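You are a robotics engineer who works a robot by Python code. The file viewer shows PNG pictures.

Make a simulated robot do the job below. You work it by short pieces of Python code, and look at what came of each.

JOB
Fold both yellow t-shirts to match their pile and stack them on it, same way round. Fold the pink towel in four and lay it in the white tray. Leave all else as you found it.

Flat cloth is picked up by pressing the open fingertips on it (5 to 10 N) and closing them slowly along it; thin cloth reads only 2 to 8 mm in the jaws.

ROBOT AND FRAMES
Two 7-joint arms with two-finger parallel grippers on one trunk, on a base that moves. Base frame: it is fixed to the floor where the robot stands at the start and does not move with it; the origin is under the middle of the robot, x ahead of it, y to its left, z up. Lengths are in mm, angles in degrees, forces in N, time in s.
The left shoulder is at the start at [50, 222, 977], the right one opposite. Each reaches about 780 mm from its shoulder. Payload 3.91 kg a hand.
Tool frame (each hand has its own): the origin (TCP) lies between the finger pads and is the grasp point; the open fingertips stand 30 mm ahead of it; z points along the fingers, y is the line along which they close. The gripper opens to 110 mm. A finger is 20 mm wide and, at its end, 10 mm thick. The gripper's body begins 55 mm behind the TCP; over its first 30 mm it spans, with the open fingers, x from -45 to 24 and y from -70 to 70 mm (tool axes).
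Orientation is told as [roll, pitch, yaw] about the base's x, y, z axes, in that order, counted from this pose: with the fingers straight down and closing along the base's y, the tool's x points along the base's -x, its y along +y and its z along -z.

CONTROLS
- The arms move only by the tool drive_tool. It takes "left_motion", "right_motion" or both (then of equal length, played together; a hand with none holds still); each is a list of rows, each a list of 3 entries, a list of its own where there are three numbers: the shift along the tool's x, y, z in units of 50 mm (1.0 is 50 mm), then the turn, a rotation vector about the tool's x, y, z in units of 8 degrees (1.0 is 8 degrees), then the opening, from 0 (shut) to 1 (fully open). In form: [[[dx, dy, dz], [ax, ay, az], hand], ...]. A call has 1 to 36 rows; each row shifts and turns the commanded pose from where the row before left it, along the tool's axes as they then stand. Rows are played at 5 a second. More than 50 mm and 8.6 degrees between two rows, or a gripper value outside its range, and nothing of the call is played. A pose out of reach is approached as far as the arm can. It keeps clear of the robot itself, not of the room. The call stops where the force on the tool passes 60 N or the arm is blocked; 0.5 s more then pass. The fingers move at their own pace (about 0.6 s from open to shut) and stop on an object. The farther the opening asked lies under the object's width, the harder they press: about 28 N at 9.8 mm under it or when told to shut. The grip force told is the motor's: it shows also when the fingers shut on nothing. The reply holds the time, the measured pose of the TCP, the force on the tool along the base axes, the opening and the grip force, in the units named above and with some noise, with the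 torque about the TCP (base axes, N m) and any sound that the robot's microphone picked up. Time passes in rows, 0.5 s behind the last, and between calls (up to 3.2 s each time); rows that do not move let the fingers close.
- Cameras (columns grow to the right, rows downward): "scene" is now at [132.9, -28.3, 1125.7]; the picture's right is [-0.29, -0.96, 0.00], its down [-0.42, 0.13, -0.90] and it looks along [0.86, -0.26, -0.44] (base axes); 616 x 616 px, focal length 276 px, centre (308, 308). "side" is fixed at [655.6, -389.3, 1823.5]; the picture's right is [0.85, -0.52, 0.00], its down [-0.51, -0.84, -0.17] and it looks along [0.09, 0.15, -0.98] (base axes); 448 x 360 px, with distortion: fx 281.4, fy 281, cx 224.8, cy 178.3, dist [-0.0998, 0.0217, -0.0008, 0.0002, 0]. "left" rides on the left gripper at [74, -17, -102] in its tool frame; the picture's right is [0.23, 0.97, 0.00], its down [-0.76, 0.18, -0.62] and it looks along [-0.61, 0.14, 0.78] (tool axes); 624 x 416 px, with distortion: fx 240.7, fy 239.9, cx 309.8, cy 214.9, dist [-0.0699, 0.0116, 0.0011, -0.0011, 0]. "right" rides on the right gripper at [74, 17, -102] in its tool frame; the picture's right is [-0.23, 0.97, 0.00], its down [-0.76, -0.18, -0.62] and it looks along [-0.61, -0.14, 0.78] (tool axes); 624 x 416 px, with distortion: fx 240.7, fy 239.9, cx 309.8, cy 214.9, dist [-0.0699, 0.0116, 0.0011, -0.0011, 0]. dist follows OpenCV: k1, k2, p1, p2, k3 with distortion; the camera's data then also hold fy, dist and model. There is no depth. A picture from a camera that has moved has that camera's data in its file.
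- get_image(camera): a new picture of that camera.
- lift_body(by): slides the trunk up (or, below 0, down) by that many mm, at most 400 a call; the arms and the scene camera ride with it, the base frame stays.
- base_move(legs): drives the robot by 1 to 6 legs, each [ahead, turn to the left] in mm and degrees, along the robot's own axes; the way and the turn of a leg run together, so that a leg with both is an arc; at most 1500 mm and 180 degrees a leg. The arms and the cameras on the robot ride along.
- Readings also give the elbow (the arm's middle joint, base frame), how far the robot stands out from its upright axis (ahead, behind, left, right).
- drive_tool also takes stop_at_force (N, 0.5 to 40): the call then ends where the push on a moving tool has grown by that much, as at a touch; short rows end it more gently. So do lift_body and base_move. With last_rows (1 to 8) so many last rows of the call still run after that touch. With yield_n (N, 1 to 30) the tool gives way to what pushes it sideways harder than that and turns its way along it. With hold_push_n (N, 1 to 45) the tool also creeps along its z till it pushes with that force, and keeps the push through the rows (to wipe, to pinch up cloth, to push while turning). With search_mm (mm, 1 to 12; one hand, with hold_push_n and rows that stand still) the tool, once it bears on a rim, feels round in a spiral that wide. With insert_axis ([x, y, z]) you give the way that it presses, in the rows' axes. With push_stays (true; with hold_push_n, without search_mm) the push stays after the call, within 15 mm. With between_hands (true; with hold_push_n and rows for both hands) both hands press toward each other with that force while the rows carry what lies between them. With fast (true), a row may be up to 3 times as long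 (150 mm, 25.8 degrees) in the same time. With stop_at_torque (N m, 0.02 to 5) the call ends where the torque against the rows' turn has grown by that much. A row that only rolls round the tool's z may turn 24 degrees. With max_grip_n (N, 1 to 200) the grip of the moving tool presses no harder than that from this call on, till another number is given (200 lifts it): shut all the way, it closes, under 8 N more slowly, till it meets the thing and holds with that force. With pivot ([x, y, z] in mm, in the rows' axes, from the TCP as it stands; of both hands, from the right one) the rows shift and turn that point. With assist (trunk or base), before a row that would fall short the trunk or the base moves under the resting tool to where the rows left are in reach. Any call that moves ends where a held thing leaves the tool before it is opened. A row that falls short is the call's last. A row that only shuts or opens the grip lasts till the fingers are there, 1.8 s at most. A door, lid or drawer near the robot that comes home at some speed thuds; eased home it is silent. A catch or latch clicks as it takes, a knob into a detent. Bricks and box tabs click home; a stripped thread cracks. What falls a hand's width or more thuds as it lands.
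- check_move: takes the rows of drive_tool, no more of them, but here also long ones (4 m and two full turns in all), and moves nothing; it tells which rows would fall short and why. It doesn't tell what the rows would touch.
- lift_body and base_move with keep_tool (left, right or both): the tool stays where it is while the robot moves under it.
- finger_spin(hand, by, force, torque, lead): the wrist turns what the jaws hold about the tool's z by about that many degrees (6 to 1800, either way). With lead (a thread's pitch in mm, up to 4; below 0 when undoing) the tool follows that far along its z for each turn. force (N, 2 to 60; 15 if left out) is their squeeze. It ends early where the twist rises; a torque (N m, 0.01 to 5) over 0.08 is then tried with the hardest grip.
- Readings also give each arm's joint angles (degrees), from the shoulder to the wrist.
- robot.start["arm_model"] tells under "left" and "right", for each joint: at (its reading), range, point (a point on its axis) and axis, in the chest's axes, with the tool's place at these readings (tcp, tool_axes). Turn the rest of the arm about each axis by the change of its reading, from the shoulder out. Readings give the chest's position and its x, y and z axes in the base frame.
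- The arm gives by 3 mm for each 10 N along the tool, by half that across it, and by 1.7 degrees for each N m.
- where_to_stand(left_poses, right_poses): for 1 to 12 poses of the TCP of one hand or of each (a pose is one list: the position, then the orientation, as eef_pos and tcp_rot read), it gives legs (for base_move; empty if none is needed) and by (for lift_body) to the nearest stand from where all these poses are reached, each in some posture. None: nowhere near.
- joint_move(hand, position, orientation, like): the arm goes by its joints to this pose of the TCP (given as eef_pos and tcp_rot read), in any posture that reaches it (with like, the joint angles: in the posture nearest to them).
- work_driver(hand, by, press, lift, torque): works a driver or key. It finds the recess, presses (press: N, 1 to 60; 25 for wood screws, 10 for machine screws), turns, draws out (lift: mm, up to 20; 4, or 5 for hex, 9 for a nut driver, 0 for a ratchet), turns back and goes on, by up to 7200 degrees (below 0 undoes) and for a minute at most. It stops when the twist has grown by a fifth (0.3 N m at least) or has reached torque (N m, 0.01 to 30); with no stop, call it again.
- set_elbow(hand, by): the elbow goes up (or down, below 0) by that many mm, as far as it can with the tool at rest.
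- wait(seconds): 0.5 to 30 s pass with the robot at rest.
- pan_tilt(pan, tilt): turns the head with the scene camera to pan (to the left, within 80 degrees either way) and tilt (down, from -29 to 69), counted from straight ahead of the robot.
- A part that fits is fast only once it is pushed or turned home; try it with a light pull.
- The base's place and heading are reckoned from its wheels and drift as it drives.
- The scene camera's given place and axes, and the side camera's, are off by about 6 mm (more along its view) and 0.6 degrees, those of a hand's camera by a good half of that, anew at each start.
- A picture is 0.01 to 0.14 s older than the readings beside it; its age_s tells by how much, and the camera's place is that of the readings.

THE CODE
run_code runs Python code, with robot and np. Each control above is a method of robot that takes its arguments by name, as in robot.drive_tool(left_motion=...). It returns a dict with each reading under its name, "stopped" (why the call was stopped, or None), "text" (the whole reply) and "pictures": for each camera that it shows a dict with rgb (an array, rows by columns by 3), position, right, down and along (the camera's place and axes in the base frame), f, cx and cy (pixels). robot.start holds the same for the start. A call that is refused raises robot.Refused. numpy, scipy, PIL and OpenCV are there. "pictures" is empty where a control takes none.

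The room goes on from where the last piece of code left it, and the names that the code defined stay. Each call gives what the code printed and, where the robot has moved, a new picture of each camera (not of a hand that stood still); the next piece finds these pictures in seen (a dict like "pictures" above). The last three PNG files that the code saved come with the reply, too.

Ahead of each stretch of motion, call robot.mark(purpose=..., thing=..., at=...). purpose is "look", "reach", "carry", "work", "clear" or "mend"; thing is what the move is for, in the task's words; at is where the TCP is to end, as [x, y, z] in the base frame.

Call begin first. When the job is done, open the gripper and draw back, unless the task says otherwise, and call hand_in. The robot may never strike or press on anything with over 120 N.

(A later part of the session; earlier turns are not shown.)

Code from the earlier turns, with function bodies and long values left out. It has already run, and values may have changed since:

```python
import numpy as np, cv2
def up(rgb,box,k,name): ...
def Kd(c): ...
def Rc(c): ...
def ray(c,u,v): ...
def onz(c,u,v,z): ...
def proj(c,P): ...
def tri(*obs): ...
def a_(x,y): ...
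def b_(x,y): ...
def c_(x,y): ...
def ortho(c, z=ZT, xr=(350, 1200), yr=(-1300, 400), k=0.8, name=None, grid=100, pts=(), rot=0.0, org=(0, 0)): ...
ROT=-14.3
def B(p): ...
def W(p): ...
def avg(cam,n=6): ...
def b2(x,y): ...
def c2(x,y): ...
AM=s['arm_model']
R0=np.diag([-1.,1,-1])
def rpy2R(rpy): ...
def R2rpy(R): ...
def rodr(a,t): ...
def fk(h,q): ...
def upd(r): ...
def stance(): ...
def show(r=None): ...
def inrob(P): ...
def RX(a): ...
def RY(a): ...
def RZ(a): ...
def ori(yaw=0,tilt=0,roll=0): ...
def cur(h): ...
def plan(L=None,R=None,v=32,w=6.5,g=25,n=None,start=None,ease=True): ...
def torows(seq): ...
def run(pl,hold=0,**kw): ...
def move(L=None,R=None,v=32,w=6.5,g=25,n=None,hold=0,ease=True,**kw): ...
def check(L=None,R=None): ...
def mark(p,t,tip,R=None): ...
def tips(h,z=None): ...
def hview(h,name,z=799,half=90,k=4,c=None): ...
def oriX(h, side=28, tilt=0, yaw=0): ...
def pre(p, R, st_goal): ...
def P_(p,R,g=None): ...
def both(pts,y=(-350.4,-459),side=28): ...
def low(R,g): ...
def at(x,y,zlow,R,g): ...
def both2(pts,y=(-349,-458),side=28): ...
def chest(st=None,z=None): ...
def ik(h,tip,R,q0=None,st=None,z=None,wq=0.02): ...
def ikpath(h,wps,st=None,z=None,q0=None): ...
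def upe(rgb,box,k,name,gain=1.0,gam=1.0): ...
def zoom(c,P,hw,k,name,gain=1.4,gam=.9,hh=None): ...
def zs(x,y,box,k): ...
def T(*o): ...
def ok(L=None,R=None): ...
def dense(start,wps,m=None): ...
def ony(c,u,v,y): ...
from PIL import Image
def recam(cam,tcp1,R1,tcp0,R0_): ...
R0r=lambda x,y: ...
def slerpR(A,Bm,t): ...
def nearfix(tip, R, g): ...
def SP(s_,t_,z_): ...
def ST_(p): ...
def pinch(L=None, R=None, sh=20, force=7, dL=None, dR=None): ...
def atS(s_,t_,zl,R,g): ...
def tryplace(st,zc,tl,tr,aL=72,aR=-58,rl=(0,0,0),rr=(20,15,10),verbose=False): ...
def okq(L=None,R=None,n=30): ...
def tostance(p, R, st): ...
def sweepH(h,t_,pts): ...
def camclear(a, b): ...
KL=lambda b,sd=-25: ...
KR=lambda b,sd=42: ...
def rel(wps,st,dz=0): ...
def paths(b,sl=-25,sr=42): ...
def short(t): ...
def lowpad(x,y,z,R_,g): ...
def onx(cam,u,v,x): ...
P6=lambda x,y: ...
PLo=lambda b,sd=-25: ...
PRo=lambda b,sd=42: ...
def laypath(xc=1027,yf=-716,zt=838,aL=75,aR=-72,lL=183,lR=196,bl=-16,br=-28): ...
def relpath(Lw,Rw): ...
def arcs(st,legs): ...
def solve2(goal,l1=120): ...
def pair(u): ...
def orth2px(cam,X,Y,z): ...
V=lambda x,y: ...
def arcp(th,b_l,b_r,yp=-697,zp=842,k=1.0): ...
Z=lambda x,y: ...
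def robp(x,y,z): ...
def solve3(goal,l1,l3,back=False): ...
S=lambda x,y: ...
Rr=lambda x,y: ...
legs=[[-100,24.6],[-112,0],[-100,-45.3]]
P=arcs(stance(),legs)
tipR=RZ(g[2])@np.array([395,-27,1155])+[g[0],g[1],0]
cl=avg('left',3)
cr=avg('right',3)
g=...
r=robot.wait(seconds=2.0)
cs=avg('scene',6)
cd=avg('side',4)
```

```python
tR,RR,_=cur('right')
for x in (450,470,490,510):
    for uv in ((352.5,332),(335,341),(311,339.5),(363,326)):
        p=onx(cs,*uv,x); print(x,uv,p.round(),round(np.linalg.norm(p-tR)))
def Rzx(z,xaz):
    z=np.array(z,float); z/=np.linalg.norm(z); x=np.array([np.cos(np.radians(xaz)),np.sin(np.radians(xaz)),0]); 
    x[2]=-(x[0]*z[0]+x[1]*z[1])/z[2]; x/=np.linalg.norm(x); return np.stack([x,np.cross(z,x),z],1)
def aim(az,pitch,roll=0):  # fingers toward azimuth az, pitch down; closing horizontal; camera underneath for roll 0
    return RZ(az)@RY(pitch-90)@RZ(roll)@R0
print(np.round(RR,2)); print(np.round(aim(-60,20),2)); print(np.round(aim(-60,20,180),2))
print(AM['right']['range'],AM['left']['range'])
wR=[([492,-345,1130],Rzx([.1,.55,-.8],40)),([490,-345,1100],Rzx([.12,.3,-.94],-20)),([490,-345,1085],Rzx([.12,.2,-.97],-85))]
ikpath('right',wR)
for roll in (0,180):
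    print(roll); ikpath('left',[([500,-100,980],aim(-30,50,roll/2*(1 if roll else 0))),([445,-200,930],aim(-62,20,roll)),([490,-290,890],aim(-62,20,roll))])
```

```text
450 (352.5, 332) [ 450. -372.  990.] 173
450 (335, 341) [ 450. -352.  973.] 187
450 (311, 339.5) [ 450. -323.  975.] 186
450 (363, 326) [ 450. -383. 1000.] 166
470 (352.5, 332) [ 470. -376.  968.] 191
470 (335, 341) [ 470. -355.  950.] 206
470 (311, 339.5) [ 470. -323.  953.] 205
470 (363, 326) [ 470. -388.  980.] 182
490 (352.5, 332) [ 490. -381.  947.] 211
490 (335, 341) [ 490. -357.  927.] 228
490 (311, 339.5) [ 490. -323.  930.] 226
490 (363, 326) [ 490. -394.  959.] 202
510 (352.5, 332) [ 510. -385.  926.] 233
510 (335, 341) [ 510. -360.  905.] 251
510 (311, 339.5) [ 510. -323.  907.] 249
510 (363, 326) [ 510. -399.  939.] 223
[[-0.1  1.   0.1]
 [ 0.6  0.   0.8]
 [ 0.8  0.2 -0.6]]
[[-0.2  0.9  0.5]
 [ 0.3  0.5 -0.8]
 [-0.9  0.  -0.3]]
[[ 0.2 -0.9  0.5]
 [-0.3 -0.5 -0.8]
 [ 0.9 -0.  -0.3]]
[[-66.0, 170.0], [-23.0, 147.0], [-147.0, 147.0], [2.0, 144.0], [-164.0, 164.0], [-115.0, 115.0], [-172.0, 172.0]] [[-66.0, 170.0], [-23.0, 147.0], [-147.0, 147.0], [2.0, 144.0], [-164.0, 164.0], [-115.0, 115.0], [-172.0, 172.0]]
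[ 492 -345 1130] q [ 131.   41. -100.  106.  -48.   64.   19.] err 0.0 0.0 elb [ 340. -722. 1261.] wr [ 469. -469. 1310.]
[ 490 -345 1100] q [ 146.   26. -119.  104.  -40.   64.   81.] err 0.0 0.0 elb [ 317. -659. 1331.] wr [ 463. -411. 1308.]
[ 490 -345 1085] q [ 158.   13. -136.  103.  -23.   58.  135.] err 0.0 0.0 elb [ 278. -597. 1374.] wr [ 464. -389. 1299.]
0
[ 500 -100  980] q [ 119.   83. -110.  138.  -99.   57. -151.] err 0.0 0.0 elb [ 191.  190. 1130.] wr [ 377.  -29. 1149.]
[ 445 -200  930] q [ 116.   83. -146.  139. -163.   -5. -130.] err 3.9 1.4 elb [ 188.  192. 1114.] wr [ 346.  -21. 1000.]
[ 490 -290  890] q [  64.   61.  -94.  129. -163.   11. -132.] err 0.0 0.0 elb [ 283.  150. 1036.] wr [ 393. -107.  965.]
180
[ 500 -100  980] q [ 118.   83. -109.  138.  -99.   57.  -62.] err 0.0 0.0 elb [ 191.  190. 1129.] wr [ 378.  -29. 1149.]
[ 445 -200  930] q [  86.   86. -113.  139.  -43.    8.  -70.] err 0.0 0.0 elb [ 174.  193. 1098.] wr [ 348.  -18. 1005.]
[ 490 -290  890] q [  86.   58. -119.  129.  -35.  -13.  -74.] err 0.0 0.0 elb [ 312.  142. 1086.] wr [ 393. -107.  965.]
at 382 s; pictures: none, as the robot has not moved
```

```python
wR=[([488,-345,1130],Rzx([.1,.55,-.8],40),0),([480,-345,1100],Rzx([.12,.3,-.94],-20),0),([475,-345,1085],Rzx([.12,.2,-.97],-85),0)]
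wL=[([510,-90,990],aim(-30,55,90),45),([480,-150,960],aim(-55,30,160),40),([465,-195,945],aim(-65,20,180),40)]
print(ok(L=wL,R=wR))
mark('reach','yellow t-shirt hem corner',wL[-1][0],wL[-1][1])
r=move(L=wL,R=wR,v=25,w=6); 
r=robot.wait(seconds=3.0); upd(r)
cs=avg('scene',4); cl=avg('left',3); cd=avg('side',3)
upe(cs['rgb'],(200,180,420,500),4,'s.png',1.7,.85)
upe(cl['rgb'],(0,0,624,416),2,'l.png',1.5,.85)
```

```text
check: every row is in reach
True
t 389.6 stop None stance [  98.3 -326.6    1.2] chest z 1108.3
  left p [ 453.8 -169.7  955.6] rpyB [ -0.7  69.9 114.6] F [ 0.4  1.7 -1.1] gap 41.0 gf 0.1 elb [ 187.1  193.2 1101. ] q [  89.   84. -110.  134.  -38.   14.  -72.]
  right p [ 471.5 -350.1 1114.9] rpyB [ -7.9 -10.8  94.8] F [ 0.9 -2.2 -1.4] gap 2.9 gf 3.1 elb [ 299.8 -629.5 1353. ] q [ 151.   20. -124.  105.  -36.   63.  147.]
  tip left [ 465.8 -195.1  945.3] err [ 0.8 -0.1  0.3] ang 0.4 rows 34
  tip right [ 475.1 -344.2 1085.7] err [0.1 0.8 0.7] ang 0.3 rows 34
["left joints allow a turn about the tool's z of: [100.0, -270.0]", "right joints allow a turn about the tool's z of: [50.0, -340.0]", 'stops so far: 1']
at 393 s; pictures: scene, right, left, side, s.png, l.png
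```

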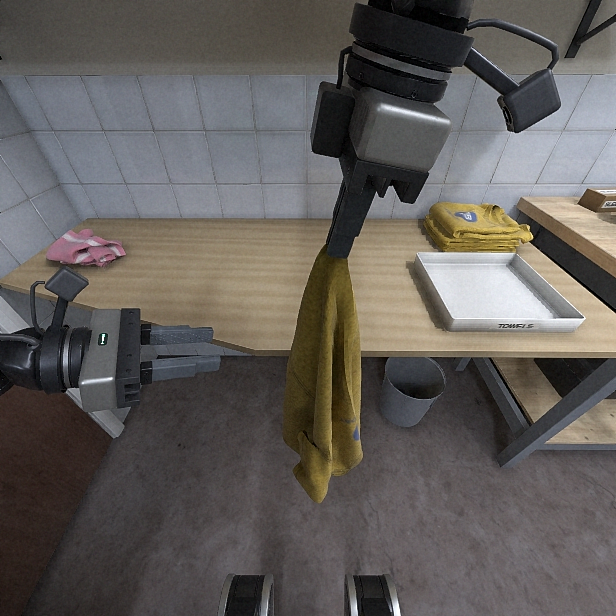

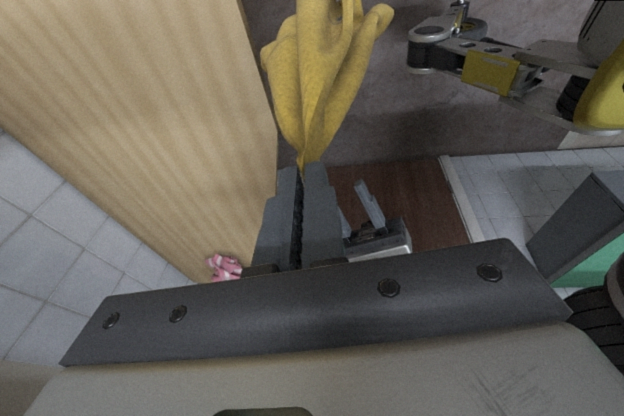

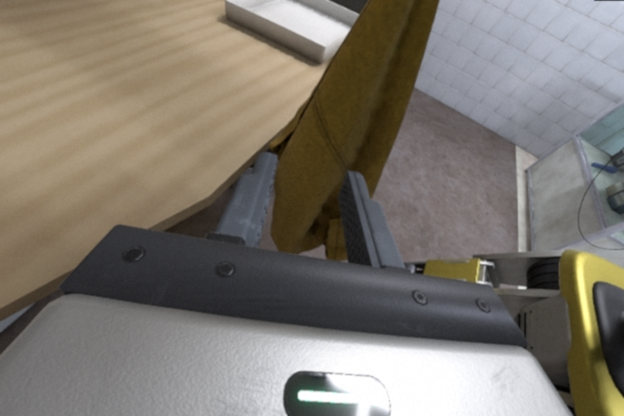

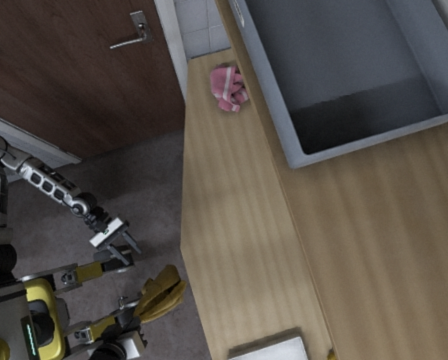

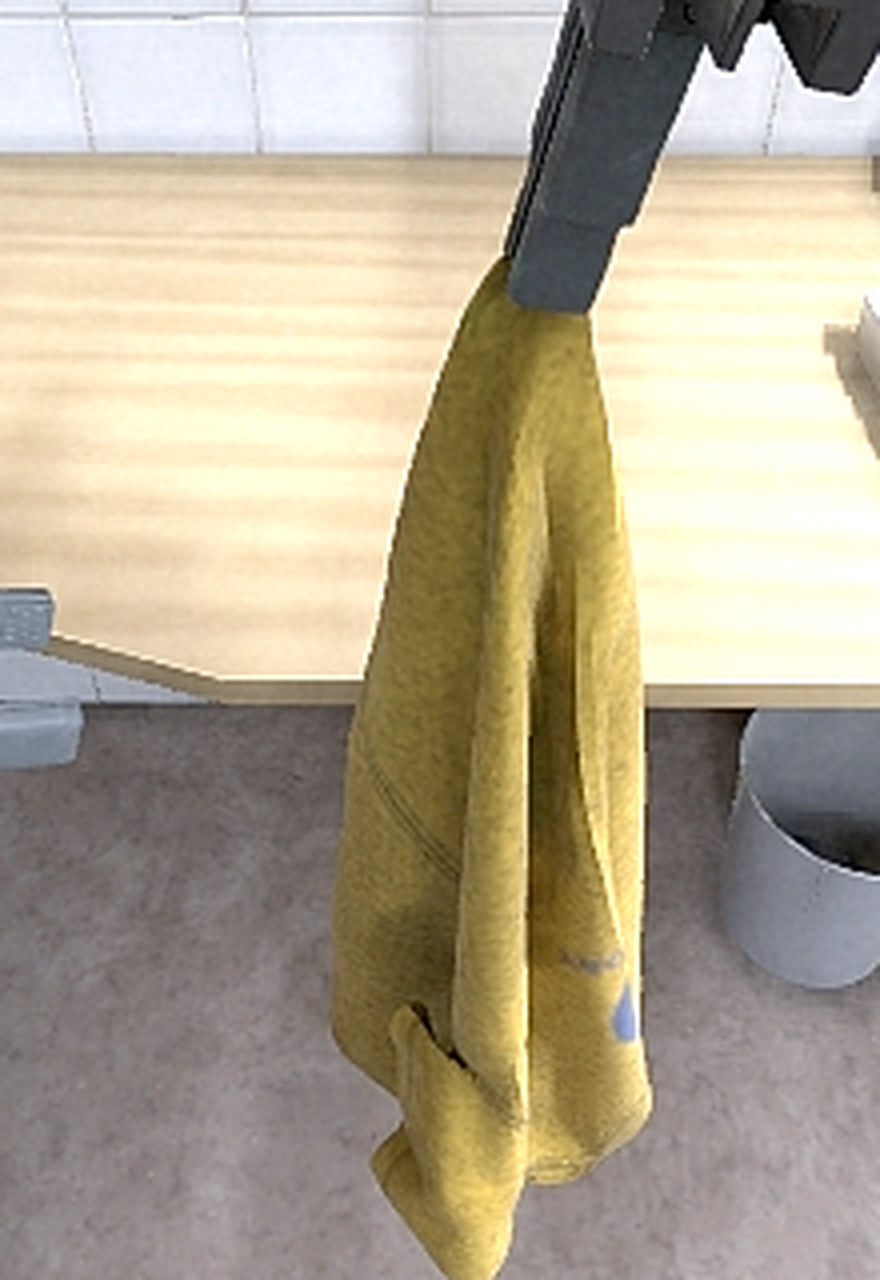

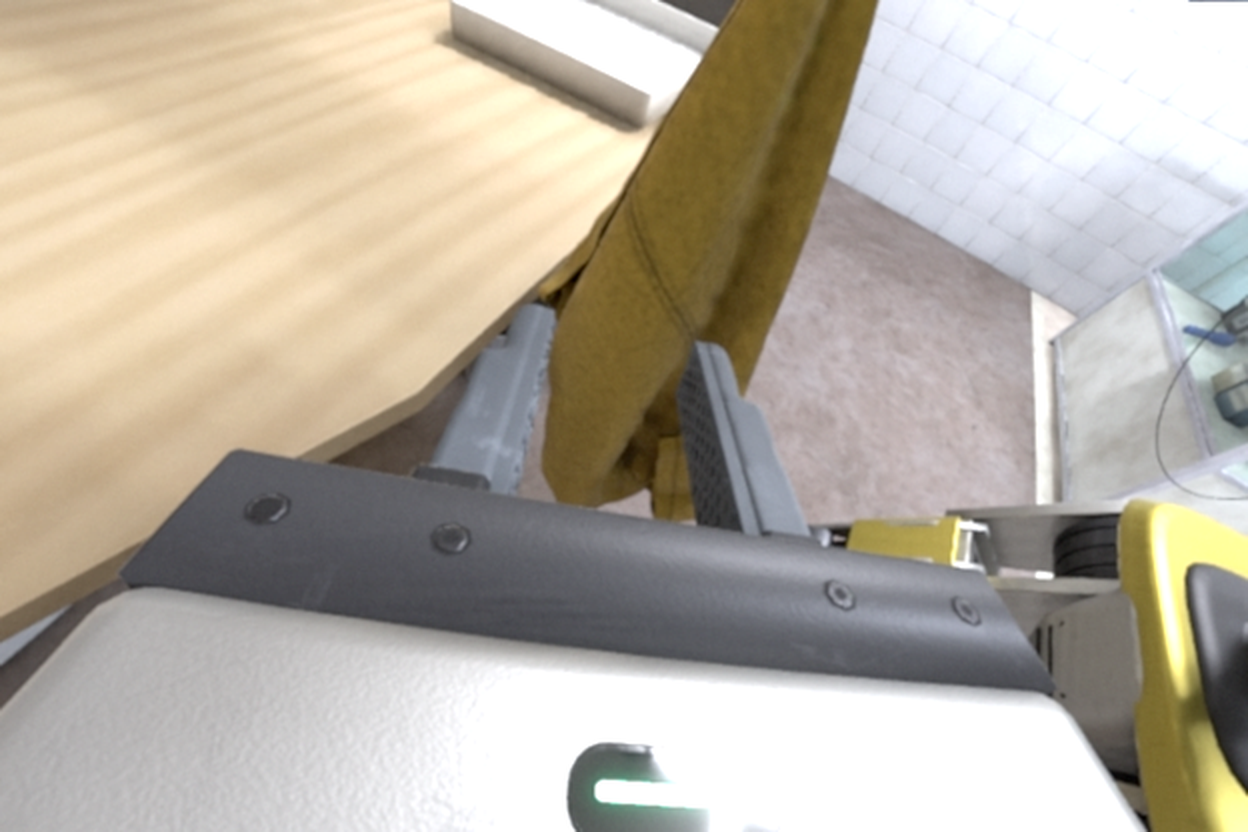

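```python
wR=[([475,-345,1090],Rzx([.12,.2,-.97],-20),0)]
mark('work','yellow t-shirt',wR[-1][0],wR[-1][1])
r=move(R=wR,v=25,w=5); 
r=robot.wait(seconds=3.0); upd(r)
cs=avg('scene',4); cl=avg('left',4); cd=avg('side',3)
upe(cs['rgb'],(200,180,420,500),4,'s.png',1.7,.85)
upe(cl['rgb'],(200,0,460,280),4,'l.png',2.2,.85)
```

```text
t 396.0 stop None stance [  98.3 -326.6    1.2] chest z 1108.3
  left p [ 453.7 -169.8  955.6] rpyB [ -0.7  69.8 114.5] F [ 0.2  1.3 -1.3] gap 41.0 gf 0.0 elb [ 186.1  192.9 1101. ] q [  89.   84. -110.  134.  -38.   14.  -71.]
  right p [ 472.  -350.8 1119.1] rpyB [-13.2   2.5 160. ] F [-0.7 -0.5 -2.2] gap 2.9 gf 2.4 elb [ 337. -654. 1315.] q [ 140.   26. -110.  104.  -49.   72.   90.]
  tip right [ 475.5 -344.8 1089.9] err [ 0.5  0.2 -0.1] ang 0.1 rows 15
["right joints allow a turn about the tool's z of: [110.0, -280.0]", 'stops so far: 1']
at 399 s; pictures: scene, right, side, s.png, l.png
```

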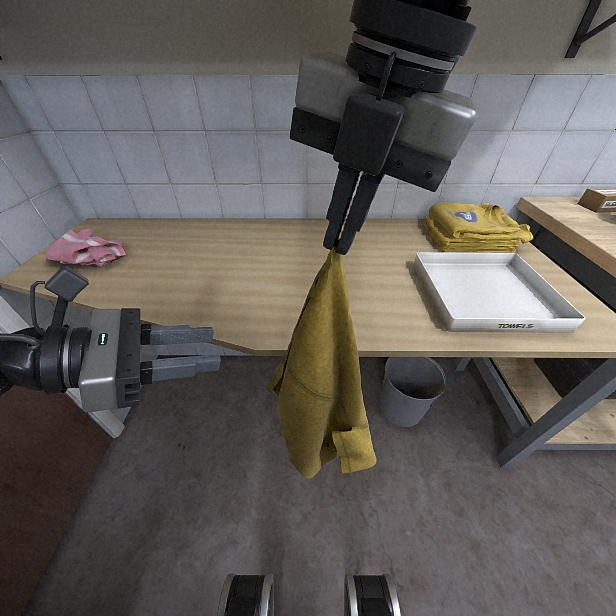

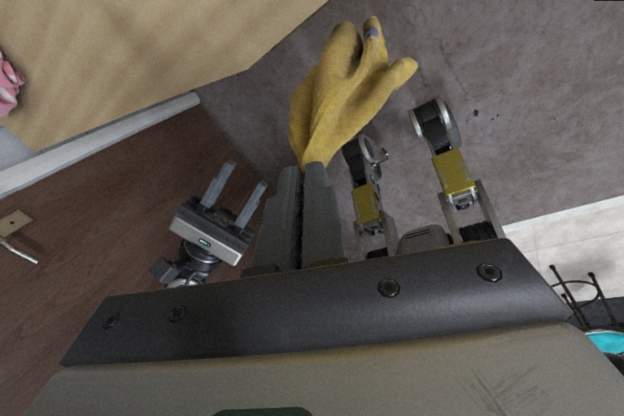

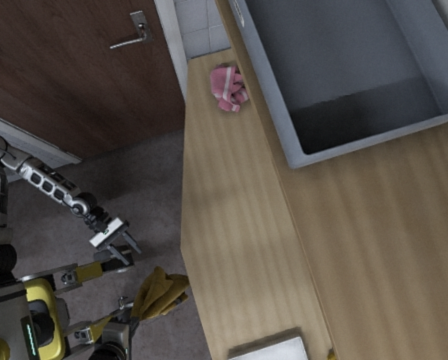

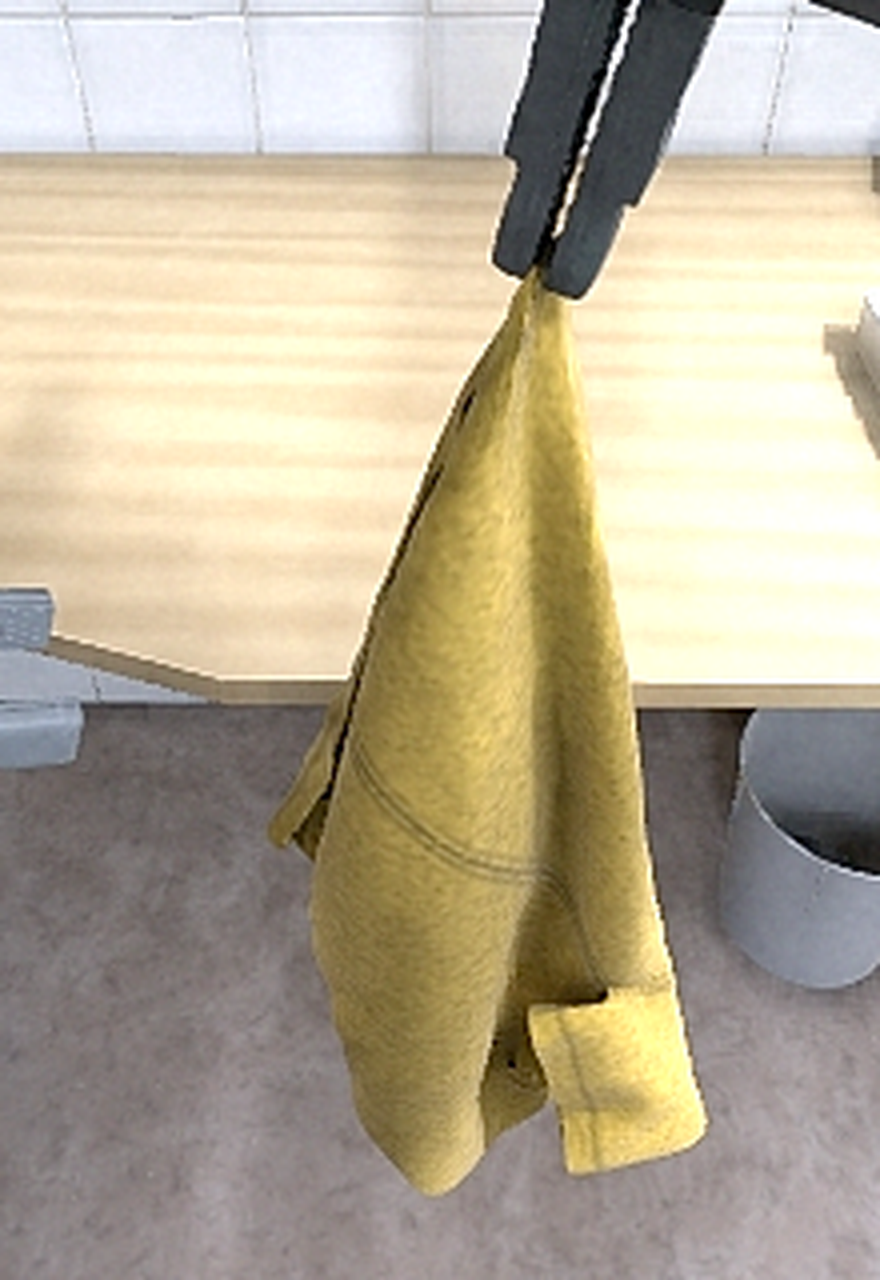

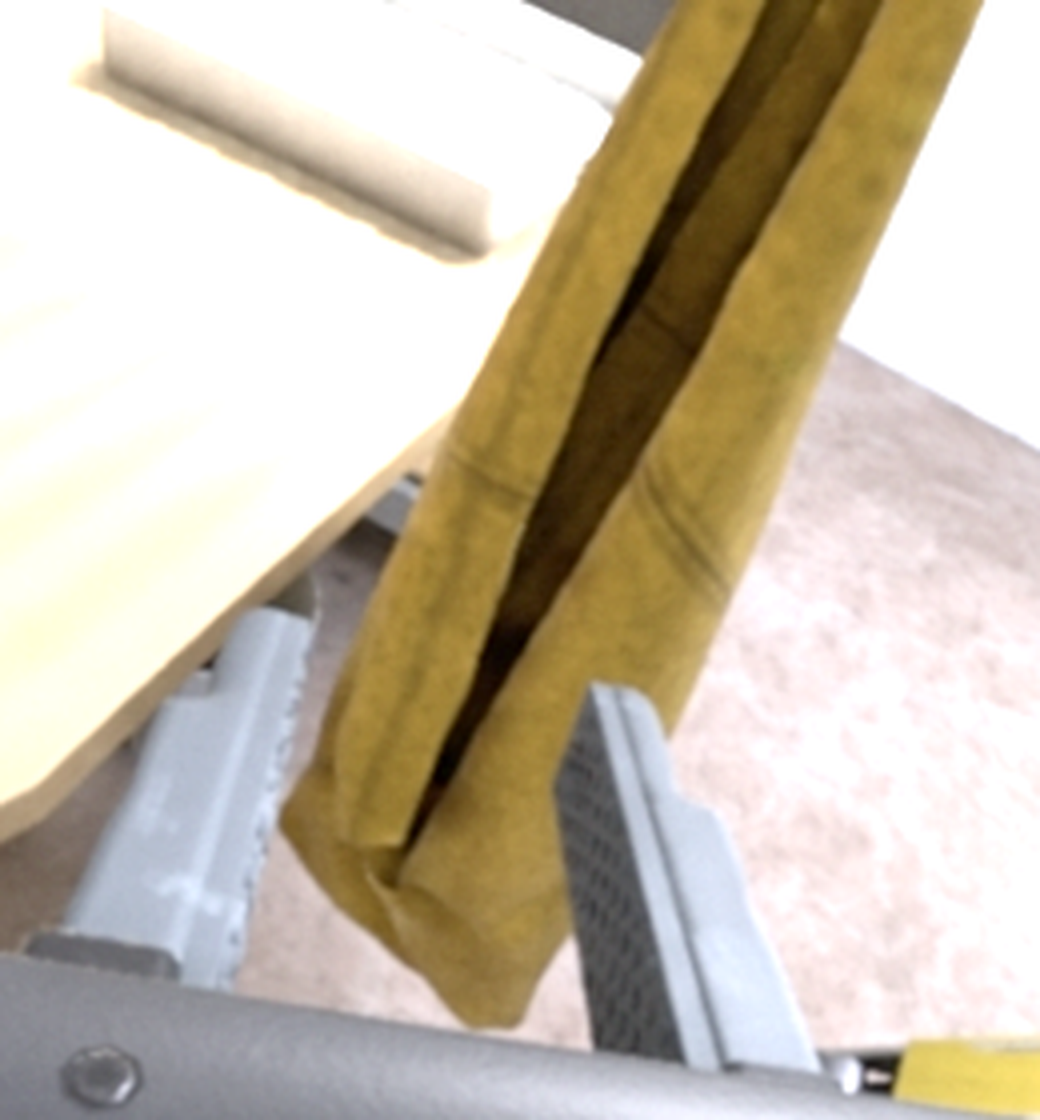

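```python
upe(cs['rgb'],(255,310,325,410),12,'s.png',2.0,.85)
Pn=T((cs,288.7,368.7),(cl,360,117.5))
# ray of the far seam end, projected in the scene picture
o=B(cl['position']); print('Lcam',o.round())
for u,v in ((334.2,126.2),(311,114)):
    d=B(ray(cl,u,v)); d/=np.linalg.norm(d)
    for t in (220,235,250,265,280,295):
        p=o+d*t; print((u,v),t,p.round(),proj(cs,W(p))[0].round(1),round(np.linalg.norm(p-cur('right')[0])))
T((cs,267.5,390),(cl,286,211))
cr=avg('right',3)
upe(cr['rgb'],(260,0,440,190),5,'r.png',1.3,.9)
```

```text
[ 457.7 -295.9  925.7] [array([ 2.5, -9.3]), array([ 5.6, 13. ])]
Lcam [ 439.  -98. 1061.]
(334.2, 126.2) 220 [ 481. -271.  931.] [274.6 343.2] 175
(334.2, 126.2) 235 [ 484. -283.  923.] [283.4 345.8] 178
(334.2, 126.2) 250 [ 487. -295.  914.] [291.9 348.3] 183
(334.2, 126.2) 265 [ 490. -306.  905.] [300.1 350.7] 189
(334.2, 126.2) 280 [ 493. -318.  896.] [307.9 353. ] 196
(334.2, 126.2) 295 [ 496. -330.  887.] [315.5 355.3] 204
(311, 114) 220 [ 503. -267.  934.] [272.9 330.6] 176
(311, 114) 235 [ 507. -278.  926.] [281.3 332.6] 180
(311, 114) 250 [ 512. -289.  917.] [289.4 334.4] 185
(311, 114) 265 [ 516. -301.  908.] [297.1 336.2] 191
(311, 114) 280 [ 520. -312.  900.] [304.6 337.9] 198
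(311, 114) 295 [ 525. -324.  891.] [311.7 339.5] 206
[ 493.4 -248.6  797.3] [array([ 1.3, -2.6]), array([1.5, 3.4])]
at 399 s; pictures: s.png, r.png
```

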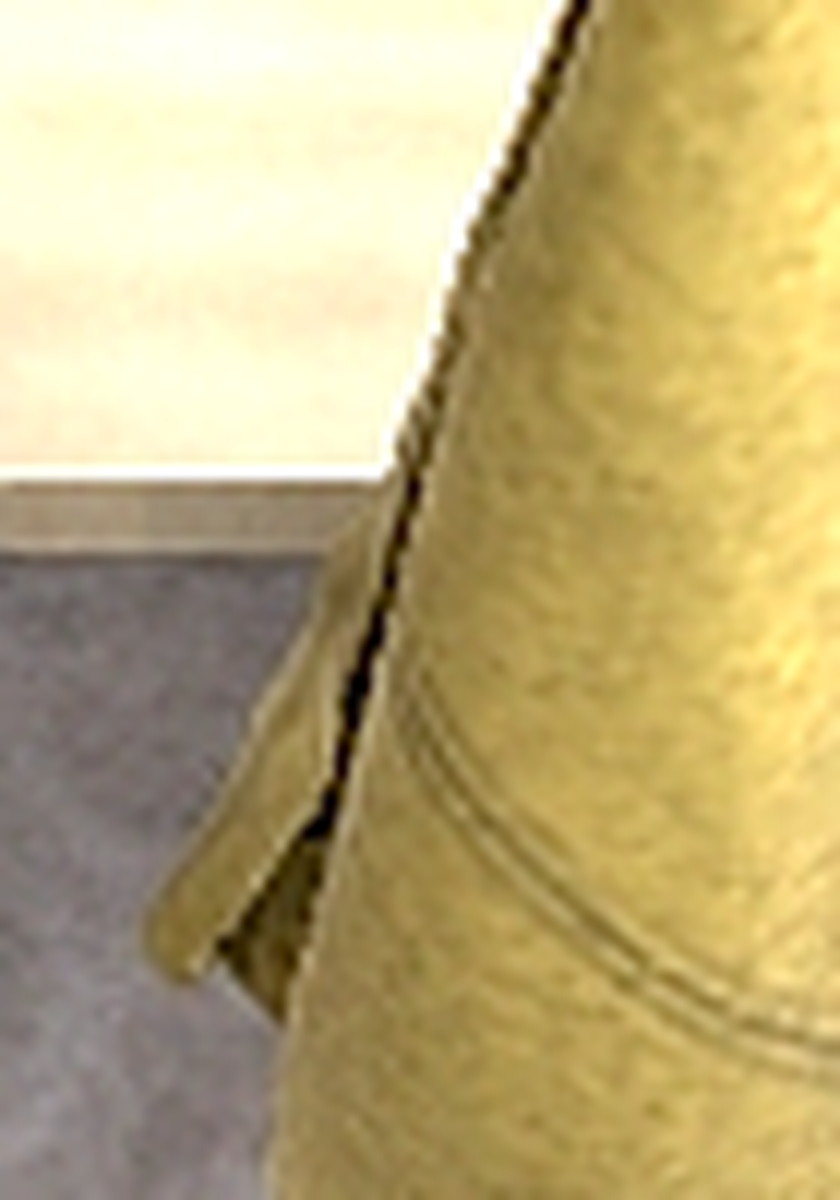

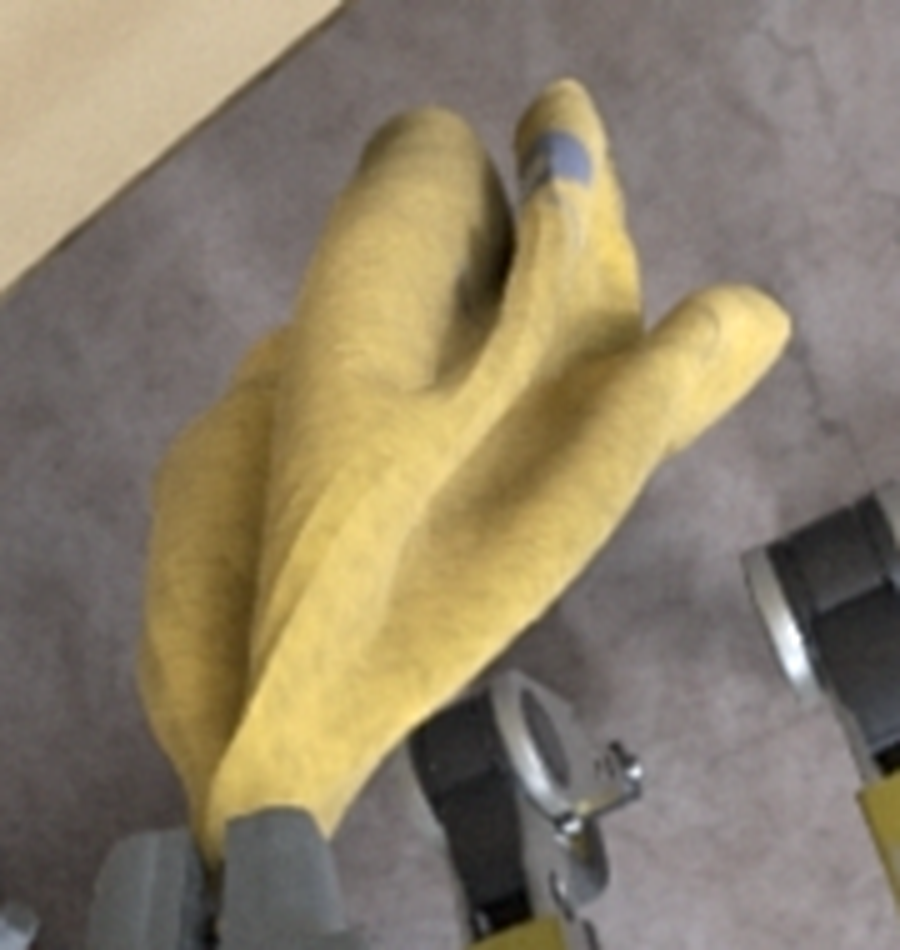

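```python
GA=aim(-55,25,180); goal=np.array([508,-303.4,907])
wL=[(goal-48*GA[:,2],GA,34)]
print(ok(L=wL+[(goal,GA,34)]))
mark('reach','yellow t-shirt hem corner',goal,GA)
r=move(L=wL,v=20)
cs=avg('scene',4); cl=avg('left',4)
upe(cs['rgb'],(220,300,340,420),8,'s.png',1.9,.85)
upe(cl['rgb'],(220,40,420,280),5,'l.png',2.0,.85)
```

```text
check: every row is in reach
True
t 400.5 stop None stance [  98.3 -326.6    1.2] chest z 1107.9
  left p [ 466.7 -245.3  939.2] rpyB [  0.5  65.  125. ] F [2.  1.5 0.6] gap 35.0 gf 0.1 elb [ 314.5  130.7 1178. ] q [ 117.   53. -144.  139.  -26.  -24.  -65.]
  right p [ 471.8 -350.6 1118.8] rpyB [-13.1   2.5 159.9] F [-0.6 -0.9 -1.9] gap 2.9 gf 2.6 elb [ 337. -654. 1315.] q [ 140.   26. -110.  104.  -49.   72.   90.]
  tip left [ 482.  -267.8  926.5] err [-1.   0.  -0.8] ang 0.5 rows 5
["left joints allow a turn about the tool's z of: [110.0, -360.0]", 'stops so far: 1']
at 401 s; pictures: scene, left, side, s.png, l.png
```

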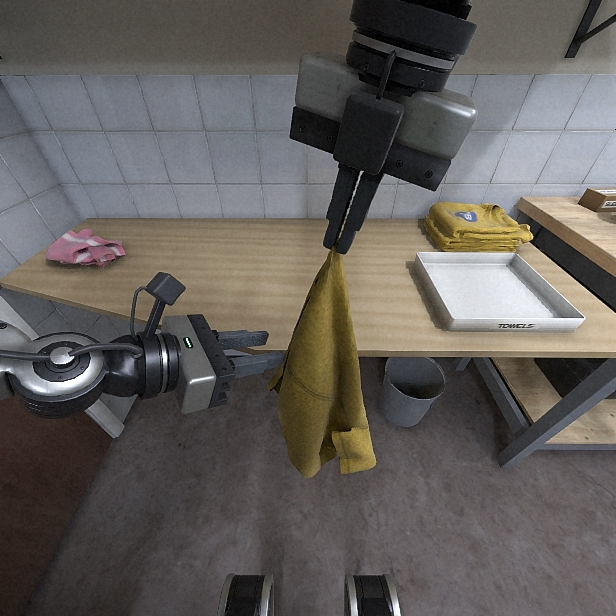

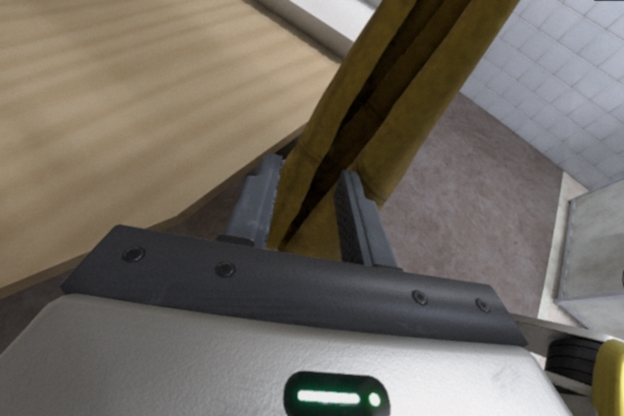

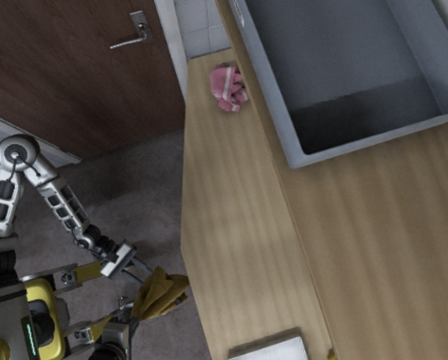

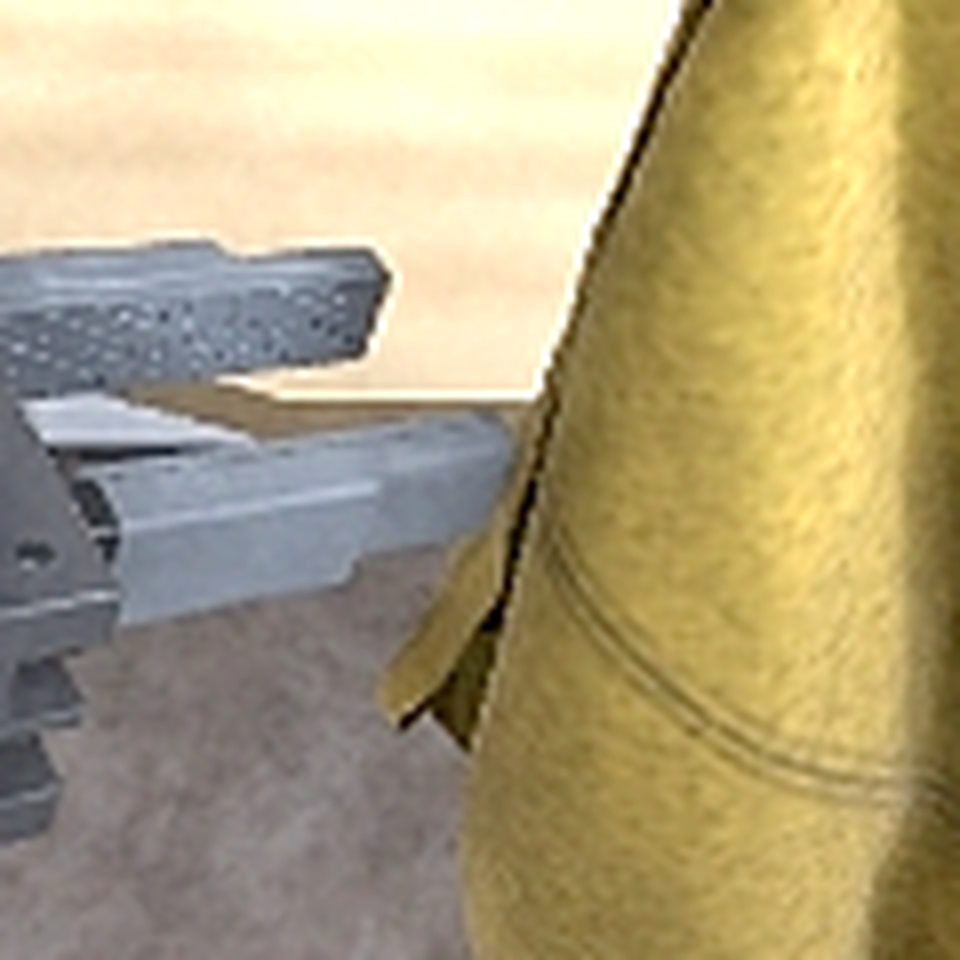

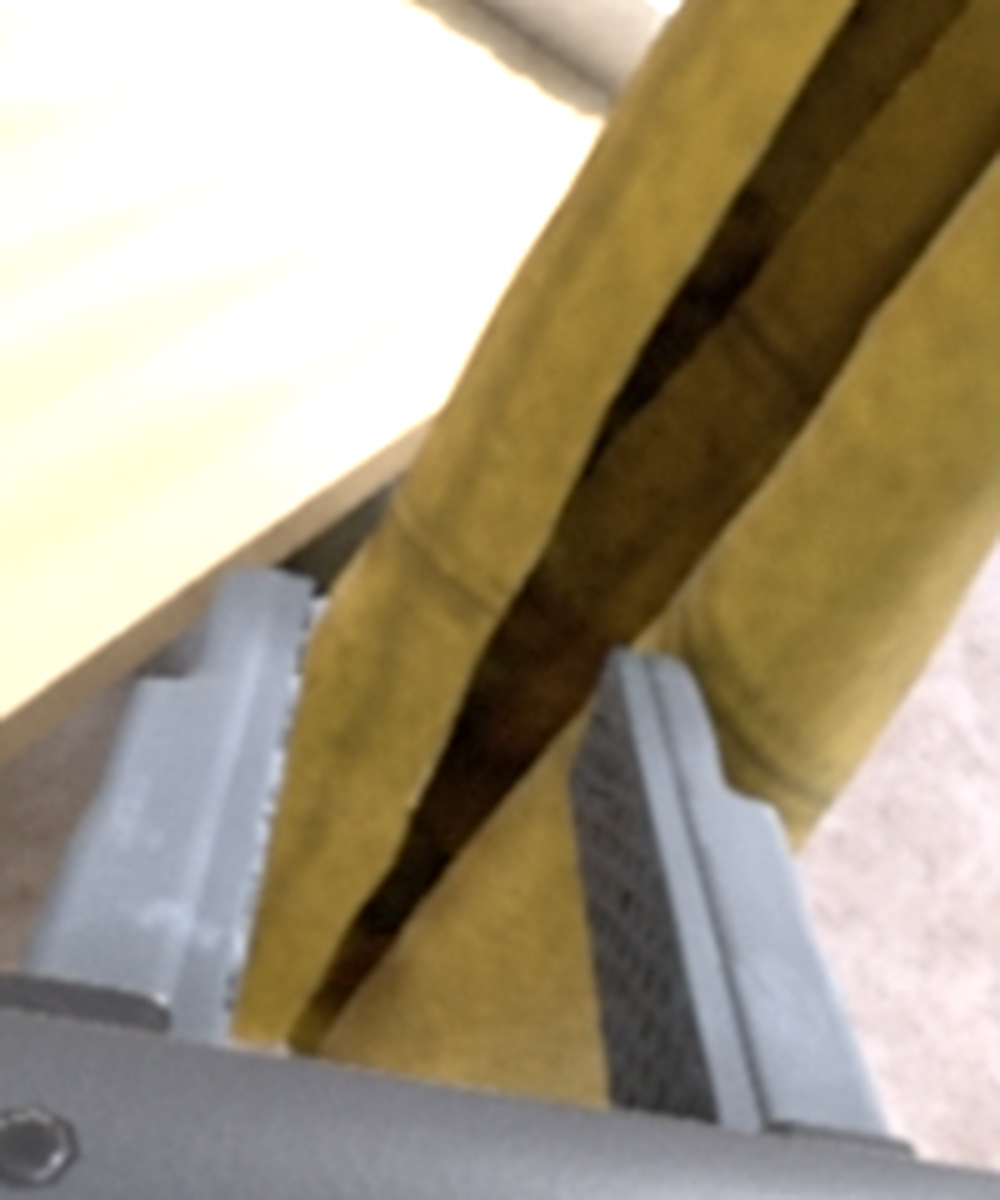

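```python
p,R_,g=cur('left'); o=B(cl['position'])
def tf(P): return (R_.T@(np.array(P)-p)).round(1)
a=np.array([481,-271,931.]); b=np.array([496,-330,887.]); d0=(b-a)/np.linalg.norm(b-a)
for uv in ((319.4,162.4),(354.4,161),(298,141)):
    d=B(ray(cl,*uv)); d/=np.linalg.norm(d)
    for t in (175,185,195,205): 
        P=o+d*t; e=P-a; e-=d0*(e@d0); print(uv,t,P.round(),tf(P),round(np.linalg.norm(e),1),proj(cs,W(P))[0].round(1))
print([proj(cs,W(t))[0].round(1) for t in tips('left')])
```

```text
(319.4, 162.4) 175 [ 489. -290.  917.] [ 0.7  6.6 24.2] 3.3 [288.7 345.6]
(319.4, 162.4) 185 [ 492. -296.  909.] [-3.5  8.  33.2] 4.6 [293.  347.7]
(319.4, 162.4) 195 [ 494. -302.  902.] [-7.7  9.4 42.1] 6.6 [297.3 349.7]
(319.4, 162.4) 205 [ 496. -308.  894.] [-11.9  10.7  51.1] 8.9 [301.4 351.7]
(354.4, 161) 175 [ 471. -304.  925.] [ 8.4 30.  22.3] 21.9 [297.8 352.1]
(354.4, 161) 185 [ 472. -311.  918.] [ 4.6 32.7 31.1] 21.3 [302.8 354.6]
(354.4, 161) 195 [ 474. -318.  911.] [ 0.9 35.4 40. ] 20.8 [307.6 357. ]
(354.4, 161) 205 [ 475. -325.  903.] [-2.9 38.1 48.8] 20.5 [312.3 359.4]
(298, 141) 175 [ 509. -288.  923.] [ 10.5 -11.2  30.1] 24.3 [287.9 332.6]
(298, 141) 185 [ 513. -293.  916.] [  6.8 -10.8  39.4] 25.8 [292.1 334.2]
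(298, 141) 195 [ 516. -299.  909.] [  3.2 -10.5  48.7] 27.5 [296.2 335.7]
(298, 141) 205 [ 520. -305.  902.] [ -0.5 -10.1  58. ] 29.4 [300.1 337.1]
[array([280.8, 347.4]), array([276.4, 358.3]), array([284.4, 352.1]), array([279.9, 363.1]), array([268.9, 331.9]), array([265. , 342.6]), array([265.8, 327.7]), array([262. , 338.4])]
at 401 s; pictures: none, as the robot has not moved
```

```python
goal=p+R_@np.array([0,-2.5,50])
r=move(L=[(goal,GA,34)],v=14)
cl0=avg('left',2)
r=move(L=[(goal,GA,0)],n=4,hold=2,max_grip_n=200)
cs=avg('scene',4); cl=avg('left',4)
upe(cs['rgb'],(220,280,380,440),6,'s.png',1.9,.85)
upe(np.hstack([cl0['rgb'][40:280,220:420],cl['rgb'][40:280,220:420]]),(0,0,400,240),4,'l.png',2.0,.85)
```

```text
t 402.0 stop None stance [  98.3 -326.6    1.2] chest z 1107.7
  left p [ 494.3 -281.4  918.7] rpyB [  0.4  65.1 125.4] F [ 0.9  2.  -1.9] gap 35.0 gf 0.0 elb [ 354.1  104.7 1146. ] q [ 103.   46. -131.  131.  -18.  -27.  -73.]
  right p [ 471.8 -350.7 1118.6] rpyB [-13.1   2.4 159.9] F [-0.7 -1.2 -2. ] gap 2.9 gf 2.9 elb [ 337. -654. 1315.] q [ 140.   26. -110.  104.  -49.   72.   90.]
  tip left [ 509.9 -303.7  906.1] err [ 0.2 -0.   0.7] ang 0.2 rows 5
["left joints allow a turn about the tool's z of: [120.0, -360.0]", 'stops so far: 1']
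t 403.9 stop None stance [  98.3 -326.6    1.2] chest z 1107.7
  left p [ 494.5 -281.8  918.1] rpyB [ -0.2  64.7 124.8] F [ 1.   1.7 -1.4] gap 1.9 gf 27.4 elb [ 355.6  103.  1148. ] q [ 104.   45. -132.  131.  -17.  -27.  -73.]
  right p [ 471.9 -350.8 1118.8] rpyB [-13.2   2.4 159.9] F [-0.7 -1.1 -2. ] gap 2.9 gf 2.8 elb [ 336.  -654.3 1315. ] q [ 140.   26. -110.  104.  -49.   72.   90.]
  tip left [ 510.1 -304.   905.3] err [ 0.4 -0.3 -0.1] ang 0.3 rows 6
['left_mean force: [1.53, 1.38, -1.52]', 'right_mean force: [-1.05, -0.91, -2.01]', "left joints allow a turn about the tool's z of: [120.0, -360.0]", 'stops so far: 1']
at 404 s; pictures: scene, left, side, s.png, l.png
```

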